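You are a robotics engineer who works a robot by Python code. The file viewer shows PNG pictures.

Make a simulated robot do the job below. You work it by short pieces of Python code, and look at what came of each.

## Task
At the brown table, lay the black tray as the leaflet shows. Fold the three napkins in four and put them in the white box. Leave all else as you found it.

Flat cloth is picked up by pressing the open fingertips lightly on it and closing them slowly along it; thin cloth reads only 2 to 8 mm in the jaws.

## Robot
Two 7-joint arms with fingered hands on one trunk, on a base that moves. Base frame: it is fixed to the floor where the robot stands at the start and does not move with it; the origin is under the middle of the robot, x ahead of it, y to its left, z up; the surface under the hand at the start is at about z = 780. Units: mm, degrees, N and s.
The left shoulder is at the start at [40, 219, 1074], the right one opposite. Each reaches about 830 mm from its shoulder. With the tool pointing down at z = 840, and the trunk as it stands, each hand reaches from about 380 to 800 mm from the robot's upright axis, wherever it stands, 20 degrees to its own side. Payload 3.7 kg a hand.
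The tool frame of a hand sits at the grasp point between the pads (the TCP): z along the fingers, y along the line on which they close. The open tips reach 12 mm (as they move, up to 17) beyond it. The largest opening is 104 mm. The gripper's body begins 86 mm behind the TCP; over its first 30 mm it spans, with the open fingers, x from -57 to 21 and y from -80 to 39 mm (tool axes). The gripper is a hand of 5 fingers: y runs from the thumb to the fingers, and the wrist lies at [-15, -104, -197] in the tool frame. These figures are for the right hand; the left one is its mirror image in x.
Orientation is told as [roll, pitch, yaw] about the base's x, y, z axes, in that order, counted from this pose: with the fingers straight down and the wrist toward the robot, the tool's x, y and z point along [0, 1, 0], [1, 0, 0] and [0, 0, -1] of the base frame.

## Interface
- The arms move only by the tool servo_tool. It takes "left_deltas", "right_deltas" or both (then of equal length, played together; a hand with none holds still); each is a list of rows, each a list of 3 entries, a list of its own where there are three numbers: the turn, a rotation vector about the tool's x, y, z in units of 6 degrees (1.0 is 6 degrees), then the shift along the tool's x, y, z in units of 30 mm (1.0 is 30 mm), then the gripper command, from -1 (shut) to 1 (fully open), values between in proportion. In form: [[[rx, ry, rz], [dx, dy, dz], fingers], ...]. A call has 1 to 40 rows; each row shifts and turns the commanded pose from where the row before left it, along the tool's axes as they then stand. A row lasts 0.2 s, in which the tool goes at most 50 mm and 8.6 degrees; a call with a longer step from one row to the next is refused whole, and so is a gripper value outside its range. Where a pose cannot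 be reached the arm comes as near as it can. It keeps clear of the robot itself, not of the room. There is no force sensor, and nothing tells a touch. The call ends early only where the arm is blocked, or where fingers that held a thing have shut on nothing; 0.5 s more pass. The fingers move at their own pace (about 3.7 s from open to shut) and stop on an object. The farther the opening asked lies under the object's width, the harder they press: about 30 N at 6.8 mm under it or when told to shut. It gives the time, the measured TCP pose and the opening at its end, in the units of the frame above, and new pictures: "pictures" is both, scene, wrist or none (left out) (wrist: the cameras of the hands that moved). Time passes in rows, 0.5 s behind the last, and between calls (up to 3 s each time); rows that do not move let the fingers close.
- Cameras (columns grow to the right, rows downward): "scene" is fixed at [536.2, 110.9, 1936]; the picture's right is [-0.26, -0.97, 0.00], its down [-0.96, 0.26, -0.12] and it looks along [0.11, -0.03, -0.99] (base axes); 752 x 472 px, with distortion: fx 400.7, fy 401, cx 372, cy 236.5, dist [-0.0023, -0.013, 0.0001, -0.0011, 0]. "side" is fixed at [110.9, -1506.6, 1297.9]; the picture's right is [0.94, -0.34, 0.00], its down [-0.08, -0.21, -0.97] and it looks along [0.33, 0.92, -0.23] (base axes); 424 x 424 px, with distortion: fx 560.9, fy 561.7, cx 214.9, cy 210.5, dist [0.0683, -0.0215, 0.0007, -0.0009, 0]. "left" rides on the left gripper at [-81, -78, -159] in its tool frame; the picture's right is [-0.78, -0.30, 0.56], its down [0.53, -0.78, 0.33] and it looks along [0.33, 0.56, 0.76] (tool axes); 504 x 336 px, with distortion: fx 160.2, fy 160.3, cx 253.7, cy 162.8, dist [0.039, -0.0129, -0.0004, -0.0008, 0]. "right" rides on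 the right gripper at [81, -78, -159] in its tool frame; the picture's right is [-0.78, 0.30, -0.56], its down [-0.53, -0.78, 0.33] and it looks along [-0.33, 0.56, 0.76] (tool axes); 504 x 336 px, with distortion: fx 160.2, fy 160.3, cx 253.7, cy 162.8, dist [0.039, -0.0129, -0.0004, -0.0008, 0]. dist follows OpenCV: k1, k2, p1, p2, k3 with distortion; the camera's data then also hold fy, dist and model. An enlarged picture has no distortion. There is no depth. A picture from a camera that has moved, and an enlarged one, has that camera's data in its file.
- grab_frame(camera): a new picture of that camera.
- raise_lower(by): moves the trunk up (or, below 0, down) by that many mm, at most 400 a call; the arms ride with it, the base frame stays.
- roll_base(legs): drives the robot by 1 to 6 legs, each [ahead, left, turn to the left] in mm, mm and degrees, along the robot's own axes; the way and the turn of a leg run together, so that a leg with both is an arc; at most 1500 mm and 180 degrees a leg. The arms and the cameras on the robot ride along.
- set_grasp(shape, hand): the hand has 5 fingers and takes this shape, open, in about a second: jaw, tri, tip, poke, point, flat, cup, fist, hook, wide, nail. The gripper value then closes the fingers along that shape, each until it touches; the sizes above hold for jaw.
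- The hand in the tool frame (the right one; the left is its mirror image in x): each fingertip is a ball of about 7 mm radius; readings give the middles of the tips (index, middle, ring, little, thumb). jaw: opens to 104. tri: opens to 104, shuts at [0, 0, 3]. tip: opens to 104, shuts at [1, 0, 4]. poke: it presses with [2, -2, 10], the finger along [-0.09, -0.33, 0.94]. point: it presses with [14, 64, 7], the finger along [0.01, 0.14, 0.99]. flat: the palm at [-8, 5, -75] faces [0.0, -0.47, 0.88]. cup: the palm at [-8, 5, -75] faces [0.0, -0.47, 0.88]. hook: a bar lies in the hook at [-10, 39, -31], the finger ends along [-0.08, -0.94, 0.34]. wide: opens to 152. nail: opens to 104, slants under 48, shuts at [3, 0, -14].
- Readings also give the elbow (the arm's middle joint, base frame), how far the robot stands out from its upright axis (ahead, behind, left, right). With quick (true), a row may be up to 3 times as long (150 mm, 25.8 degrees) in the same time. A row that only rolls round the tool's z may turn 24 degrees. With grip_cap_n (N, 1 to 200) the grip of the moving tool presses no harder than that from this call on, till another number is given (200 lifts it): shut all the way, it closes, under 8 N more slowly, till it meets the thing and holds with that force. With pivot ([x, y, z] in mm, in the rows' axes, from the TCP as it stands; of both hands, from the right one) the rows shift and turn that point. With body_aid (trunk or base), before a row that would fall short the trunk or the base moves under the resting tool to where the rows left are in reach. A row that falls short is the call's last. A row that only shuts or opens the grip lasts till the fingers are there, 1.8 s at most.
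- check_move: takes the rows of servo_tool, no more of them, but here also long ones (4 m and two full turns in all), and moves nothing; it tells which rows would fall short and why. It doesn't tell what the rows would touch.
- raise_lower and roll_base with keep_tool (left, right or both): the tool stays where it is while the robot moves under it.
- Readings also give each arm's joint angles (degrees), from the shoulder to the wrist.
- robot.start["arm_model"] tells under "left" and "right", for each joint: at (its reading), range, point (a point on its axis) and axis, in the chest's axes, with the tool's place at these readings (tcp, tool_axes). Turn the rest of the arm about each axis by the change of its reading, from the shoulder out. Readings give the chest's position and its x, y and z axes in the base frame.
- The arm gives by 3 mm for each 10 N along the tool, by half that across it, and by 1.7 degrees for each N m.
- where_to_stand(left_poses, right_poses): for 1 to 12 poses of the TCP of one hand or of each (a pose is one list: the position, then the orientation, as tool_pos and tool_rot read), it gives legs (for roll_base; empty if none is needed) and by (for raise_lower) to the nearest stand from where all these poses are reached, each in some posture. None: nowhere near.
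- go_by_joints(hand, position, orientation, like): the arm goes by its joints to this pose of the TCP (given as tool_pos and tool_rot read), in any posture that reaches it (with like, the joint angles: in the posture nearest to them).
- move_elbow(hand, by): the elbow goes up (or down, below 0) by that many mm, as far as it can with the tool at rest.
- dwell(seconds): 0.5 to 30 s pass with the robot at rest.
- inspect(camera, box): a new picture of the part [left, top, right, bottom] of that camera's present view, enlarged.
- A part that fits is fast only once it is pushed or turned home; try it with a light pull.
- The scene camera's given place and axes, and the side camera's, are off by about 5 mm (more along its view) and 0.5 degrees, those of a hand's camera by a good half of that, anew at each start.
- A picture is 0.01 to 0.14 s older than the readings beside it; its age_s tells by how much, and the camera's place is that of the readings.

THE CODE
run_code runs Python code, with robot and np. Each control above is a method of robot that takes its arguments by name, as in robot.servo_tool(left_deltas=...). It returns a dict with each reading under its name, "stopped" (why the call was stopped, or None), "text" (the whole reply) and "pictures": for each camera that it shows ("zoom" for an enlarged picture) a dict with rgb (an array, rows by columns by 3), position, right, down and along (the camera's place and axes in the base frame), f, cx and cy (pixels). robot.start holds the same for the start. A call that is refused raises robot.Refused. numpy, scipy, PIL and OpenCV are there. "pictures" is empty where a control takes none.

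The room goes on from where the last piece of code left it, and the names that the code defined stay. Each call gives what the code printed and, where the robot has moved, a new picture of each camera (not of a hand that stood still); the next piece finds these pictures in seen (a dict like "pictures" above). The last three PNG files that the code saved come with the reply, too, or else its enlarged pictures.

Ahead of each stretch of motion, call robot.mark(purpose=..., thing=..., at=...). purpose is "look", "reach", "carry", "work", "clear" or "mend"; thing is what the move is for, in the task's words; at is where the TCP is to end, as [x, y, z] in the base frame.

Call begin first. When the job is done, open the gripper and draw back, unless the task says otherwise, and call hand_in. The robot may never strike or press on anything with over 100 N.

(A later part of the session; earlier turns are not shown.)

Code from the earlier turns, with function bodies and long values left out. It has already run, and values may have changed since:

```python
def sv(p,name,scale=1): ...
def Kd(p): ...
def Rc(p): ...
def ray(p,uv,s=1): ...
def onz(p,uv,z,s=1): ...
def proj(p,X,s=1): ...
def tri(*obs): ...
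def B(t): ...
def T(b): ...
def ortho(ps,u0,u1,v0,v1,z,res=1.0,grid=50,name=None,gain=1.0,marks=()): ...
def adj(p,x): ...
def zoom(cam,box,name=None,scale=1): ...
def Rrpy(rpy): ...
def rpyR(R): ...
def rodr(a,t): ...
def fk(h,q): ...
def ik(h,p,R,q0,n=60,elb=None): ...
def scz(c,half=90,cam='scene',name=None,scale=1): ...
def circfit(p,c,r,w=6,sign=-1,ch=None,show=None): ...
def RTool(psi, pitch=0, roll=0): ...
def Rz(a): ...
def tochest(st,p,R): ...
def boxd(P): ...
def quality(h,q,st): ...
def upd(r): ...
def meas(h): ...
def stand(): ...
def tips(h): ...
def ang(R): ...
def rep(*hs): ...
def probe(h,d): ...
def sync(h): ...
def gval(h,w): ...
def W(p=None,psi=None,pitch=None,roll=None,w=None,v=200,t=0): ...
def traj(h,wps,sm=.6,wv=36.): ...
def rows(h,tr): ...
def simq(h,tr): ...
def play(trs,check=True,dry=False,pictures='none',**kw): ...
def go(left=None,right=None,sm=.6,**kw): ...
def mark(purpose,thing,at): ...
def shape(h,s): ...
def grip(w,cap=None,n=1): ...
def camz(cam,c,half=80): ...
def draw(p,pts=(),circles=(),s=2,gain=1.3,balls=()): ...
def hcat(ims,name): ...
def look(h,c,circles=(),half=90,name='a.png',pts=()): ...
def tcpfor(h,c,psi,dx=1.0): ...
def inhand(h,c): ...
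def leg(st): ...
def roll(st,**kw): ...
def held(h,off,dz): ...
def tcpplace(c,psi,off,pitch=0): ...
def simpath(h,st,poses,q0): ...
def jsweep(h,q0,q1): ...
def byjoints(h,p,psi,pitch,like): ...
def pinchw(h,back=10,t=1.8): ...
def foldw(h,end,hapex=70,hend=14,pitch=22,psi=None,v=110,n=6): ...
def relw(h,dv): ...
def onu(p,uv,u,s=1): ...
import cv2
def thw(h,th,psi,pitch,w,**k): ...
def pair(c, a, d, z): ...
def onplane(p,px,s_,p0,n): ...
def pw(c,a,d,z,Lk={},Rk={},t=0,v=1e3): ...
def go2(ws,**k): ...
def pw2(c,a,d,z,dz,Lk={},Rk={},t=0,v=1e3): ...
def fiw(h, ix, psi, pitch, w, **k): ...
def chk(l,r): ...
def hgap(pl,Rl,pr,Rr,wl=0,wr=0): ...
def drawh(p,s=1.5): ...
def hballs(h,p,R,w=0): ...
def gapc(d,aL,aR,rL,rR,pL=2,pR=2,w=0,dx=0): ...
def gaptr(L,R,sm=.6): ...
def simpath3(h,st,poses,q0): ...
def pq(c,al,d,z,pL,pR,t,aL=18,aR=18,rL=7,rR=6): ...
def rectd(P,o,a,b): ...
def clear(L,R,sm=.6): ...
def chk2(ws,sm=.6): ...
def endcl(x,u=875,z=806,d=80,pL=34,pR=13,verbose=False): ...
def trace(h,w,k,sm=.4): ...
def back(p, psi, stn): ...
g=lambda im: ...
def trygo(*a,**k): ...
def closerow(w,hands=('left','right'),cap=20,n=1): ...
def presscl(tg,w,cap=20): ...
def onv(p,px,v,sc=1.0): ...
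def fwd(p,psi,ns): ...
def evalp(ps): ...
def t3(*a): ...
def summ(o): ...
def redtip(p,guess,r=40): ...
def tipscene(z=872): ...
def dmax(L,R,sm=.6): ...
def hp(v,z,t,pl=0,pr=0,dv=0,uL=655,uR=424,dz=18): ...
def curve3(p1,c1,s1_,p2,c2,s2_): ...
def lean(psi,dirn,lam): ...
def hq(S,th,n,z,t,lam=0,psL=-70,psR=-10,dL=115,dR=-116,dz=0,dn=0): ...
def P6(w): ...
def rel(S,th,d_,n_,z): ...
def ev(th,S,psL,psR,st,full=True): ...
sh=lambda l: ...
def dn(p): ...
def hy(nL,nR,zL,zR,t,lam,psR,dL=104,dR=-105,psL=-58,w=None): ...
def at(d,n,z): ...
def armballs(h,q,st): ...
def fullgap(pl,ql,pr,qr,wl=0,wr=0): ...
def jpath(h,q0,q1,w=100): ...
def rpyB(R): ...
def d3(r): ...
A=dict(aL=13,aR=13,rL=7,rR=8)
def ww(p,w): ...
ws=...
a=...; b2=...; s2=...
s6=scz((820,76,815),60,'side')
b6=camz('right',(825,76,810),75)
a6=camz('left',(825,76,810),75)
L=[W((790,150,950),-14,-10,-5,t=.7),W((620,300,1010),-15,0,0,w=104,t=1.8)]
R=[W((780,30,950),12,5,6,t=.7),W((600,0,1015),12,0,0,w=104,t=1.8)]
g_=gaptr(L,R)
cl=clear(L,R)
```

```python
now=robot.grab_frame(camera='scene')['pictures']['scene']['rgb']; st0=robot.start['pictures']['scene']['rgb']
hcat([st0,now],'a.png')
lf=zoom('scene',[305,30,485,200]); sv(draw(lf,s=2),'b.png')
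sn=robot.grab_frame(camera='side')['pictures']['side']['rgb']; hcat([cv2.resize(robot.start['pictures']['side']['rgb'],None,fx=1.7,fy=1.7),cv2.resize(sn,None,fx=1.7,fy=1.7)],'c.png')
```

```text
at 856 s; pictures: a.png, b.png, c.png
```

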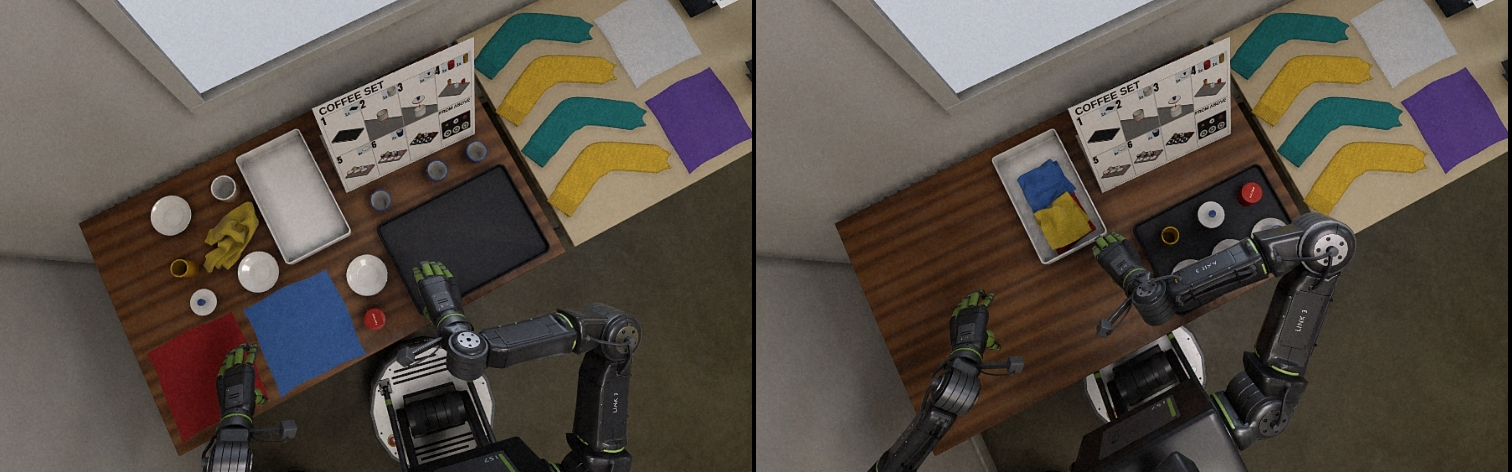

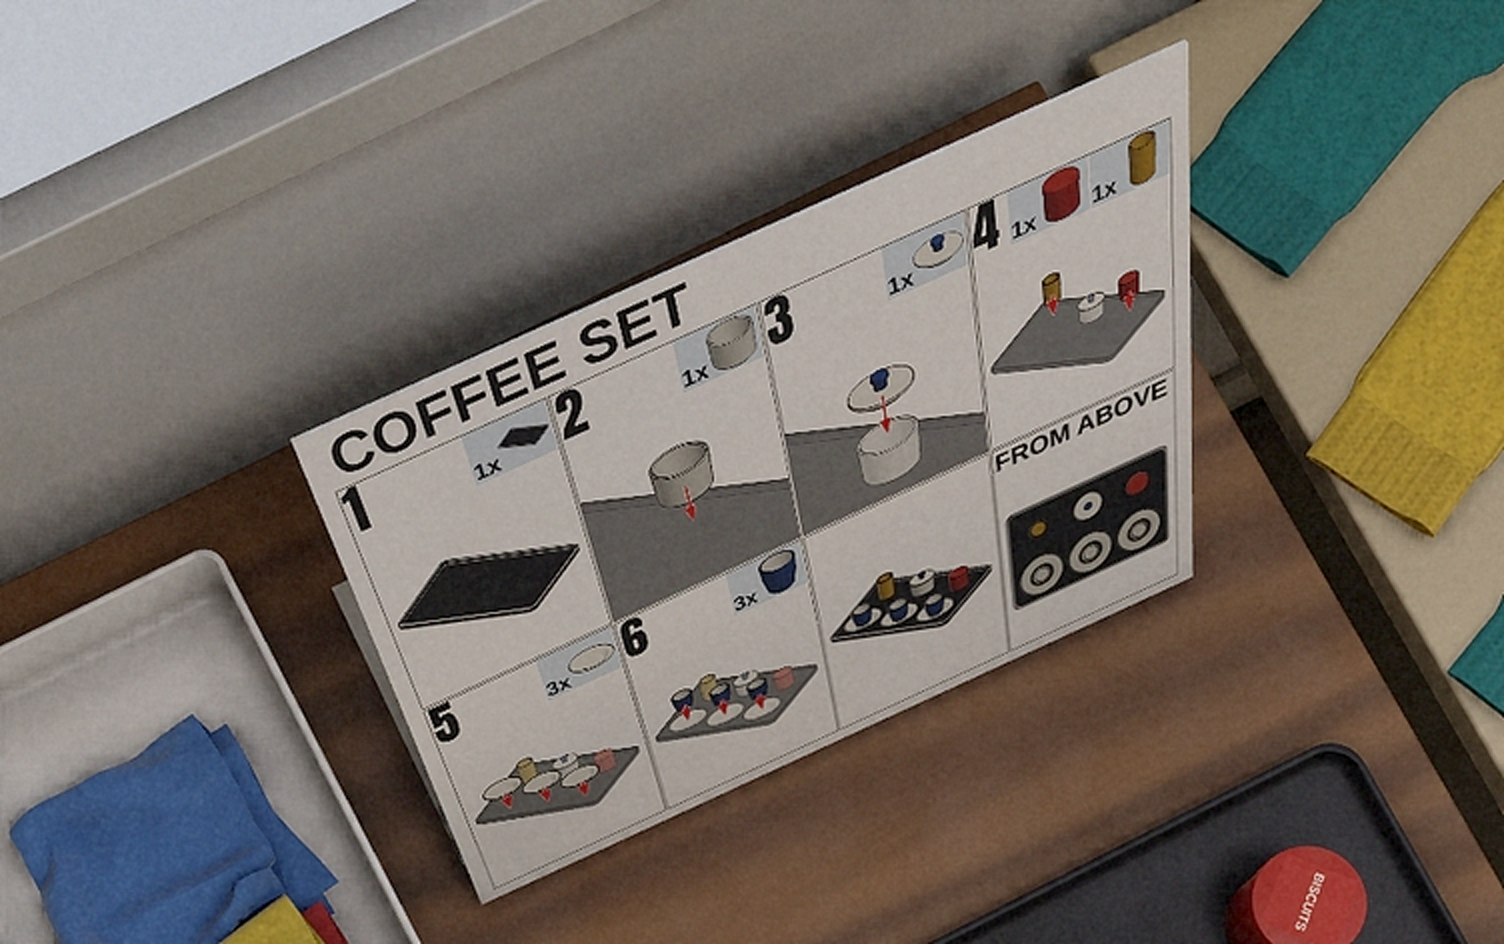

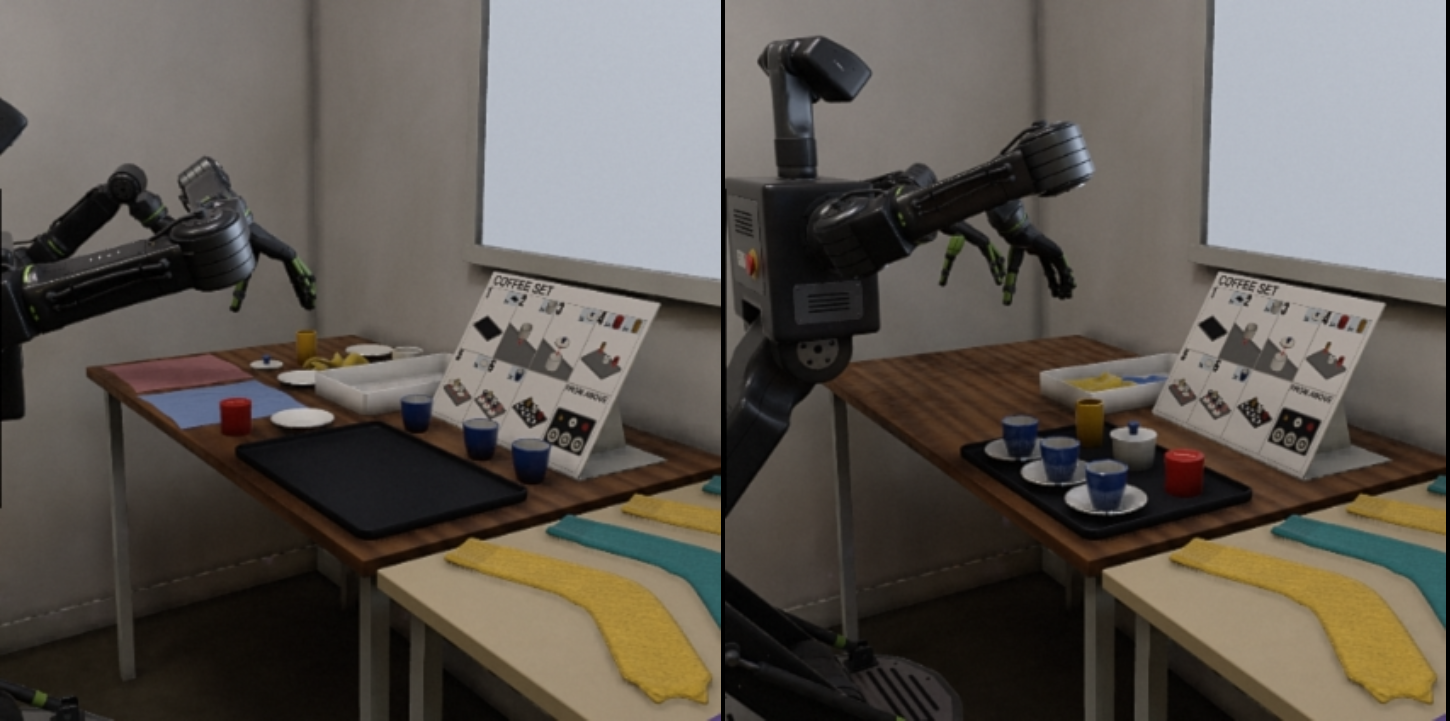

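Request:
hand_in()

```text
Handed in.
```

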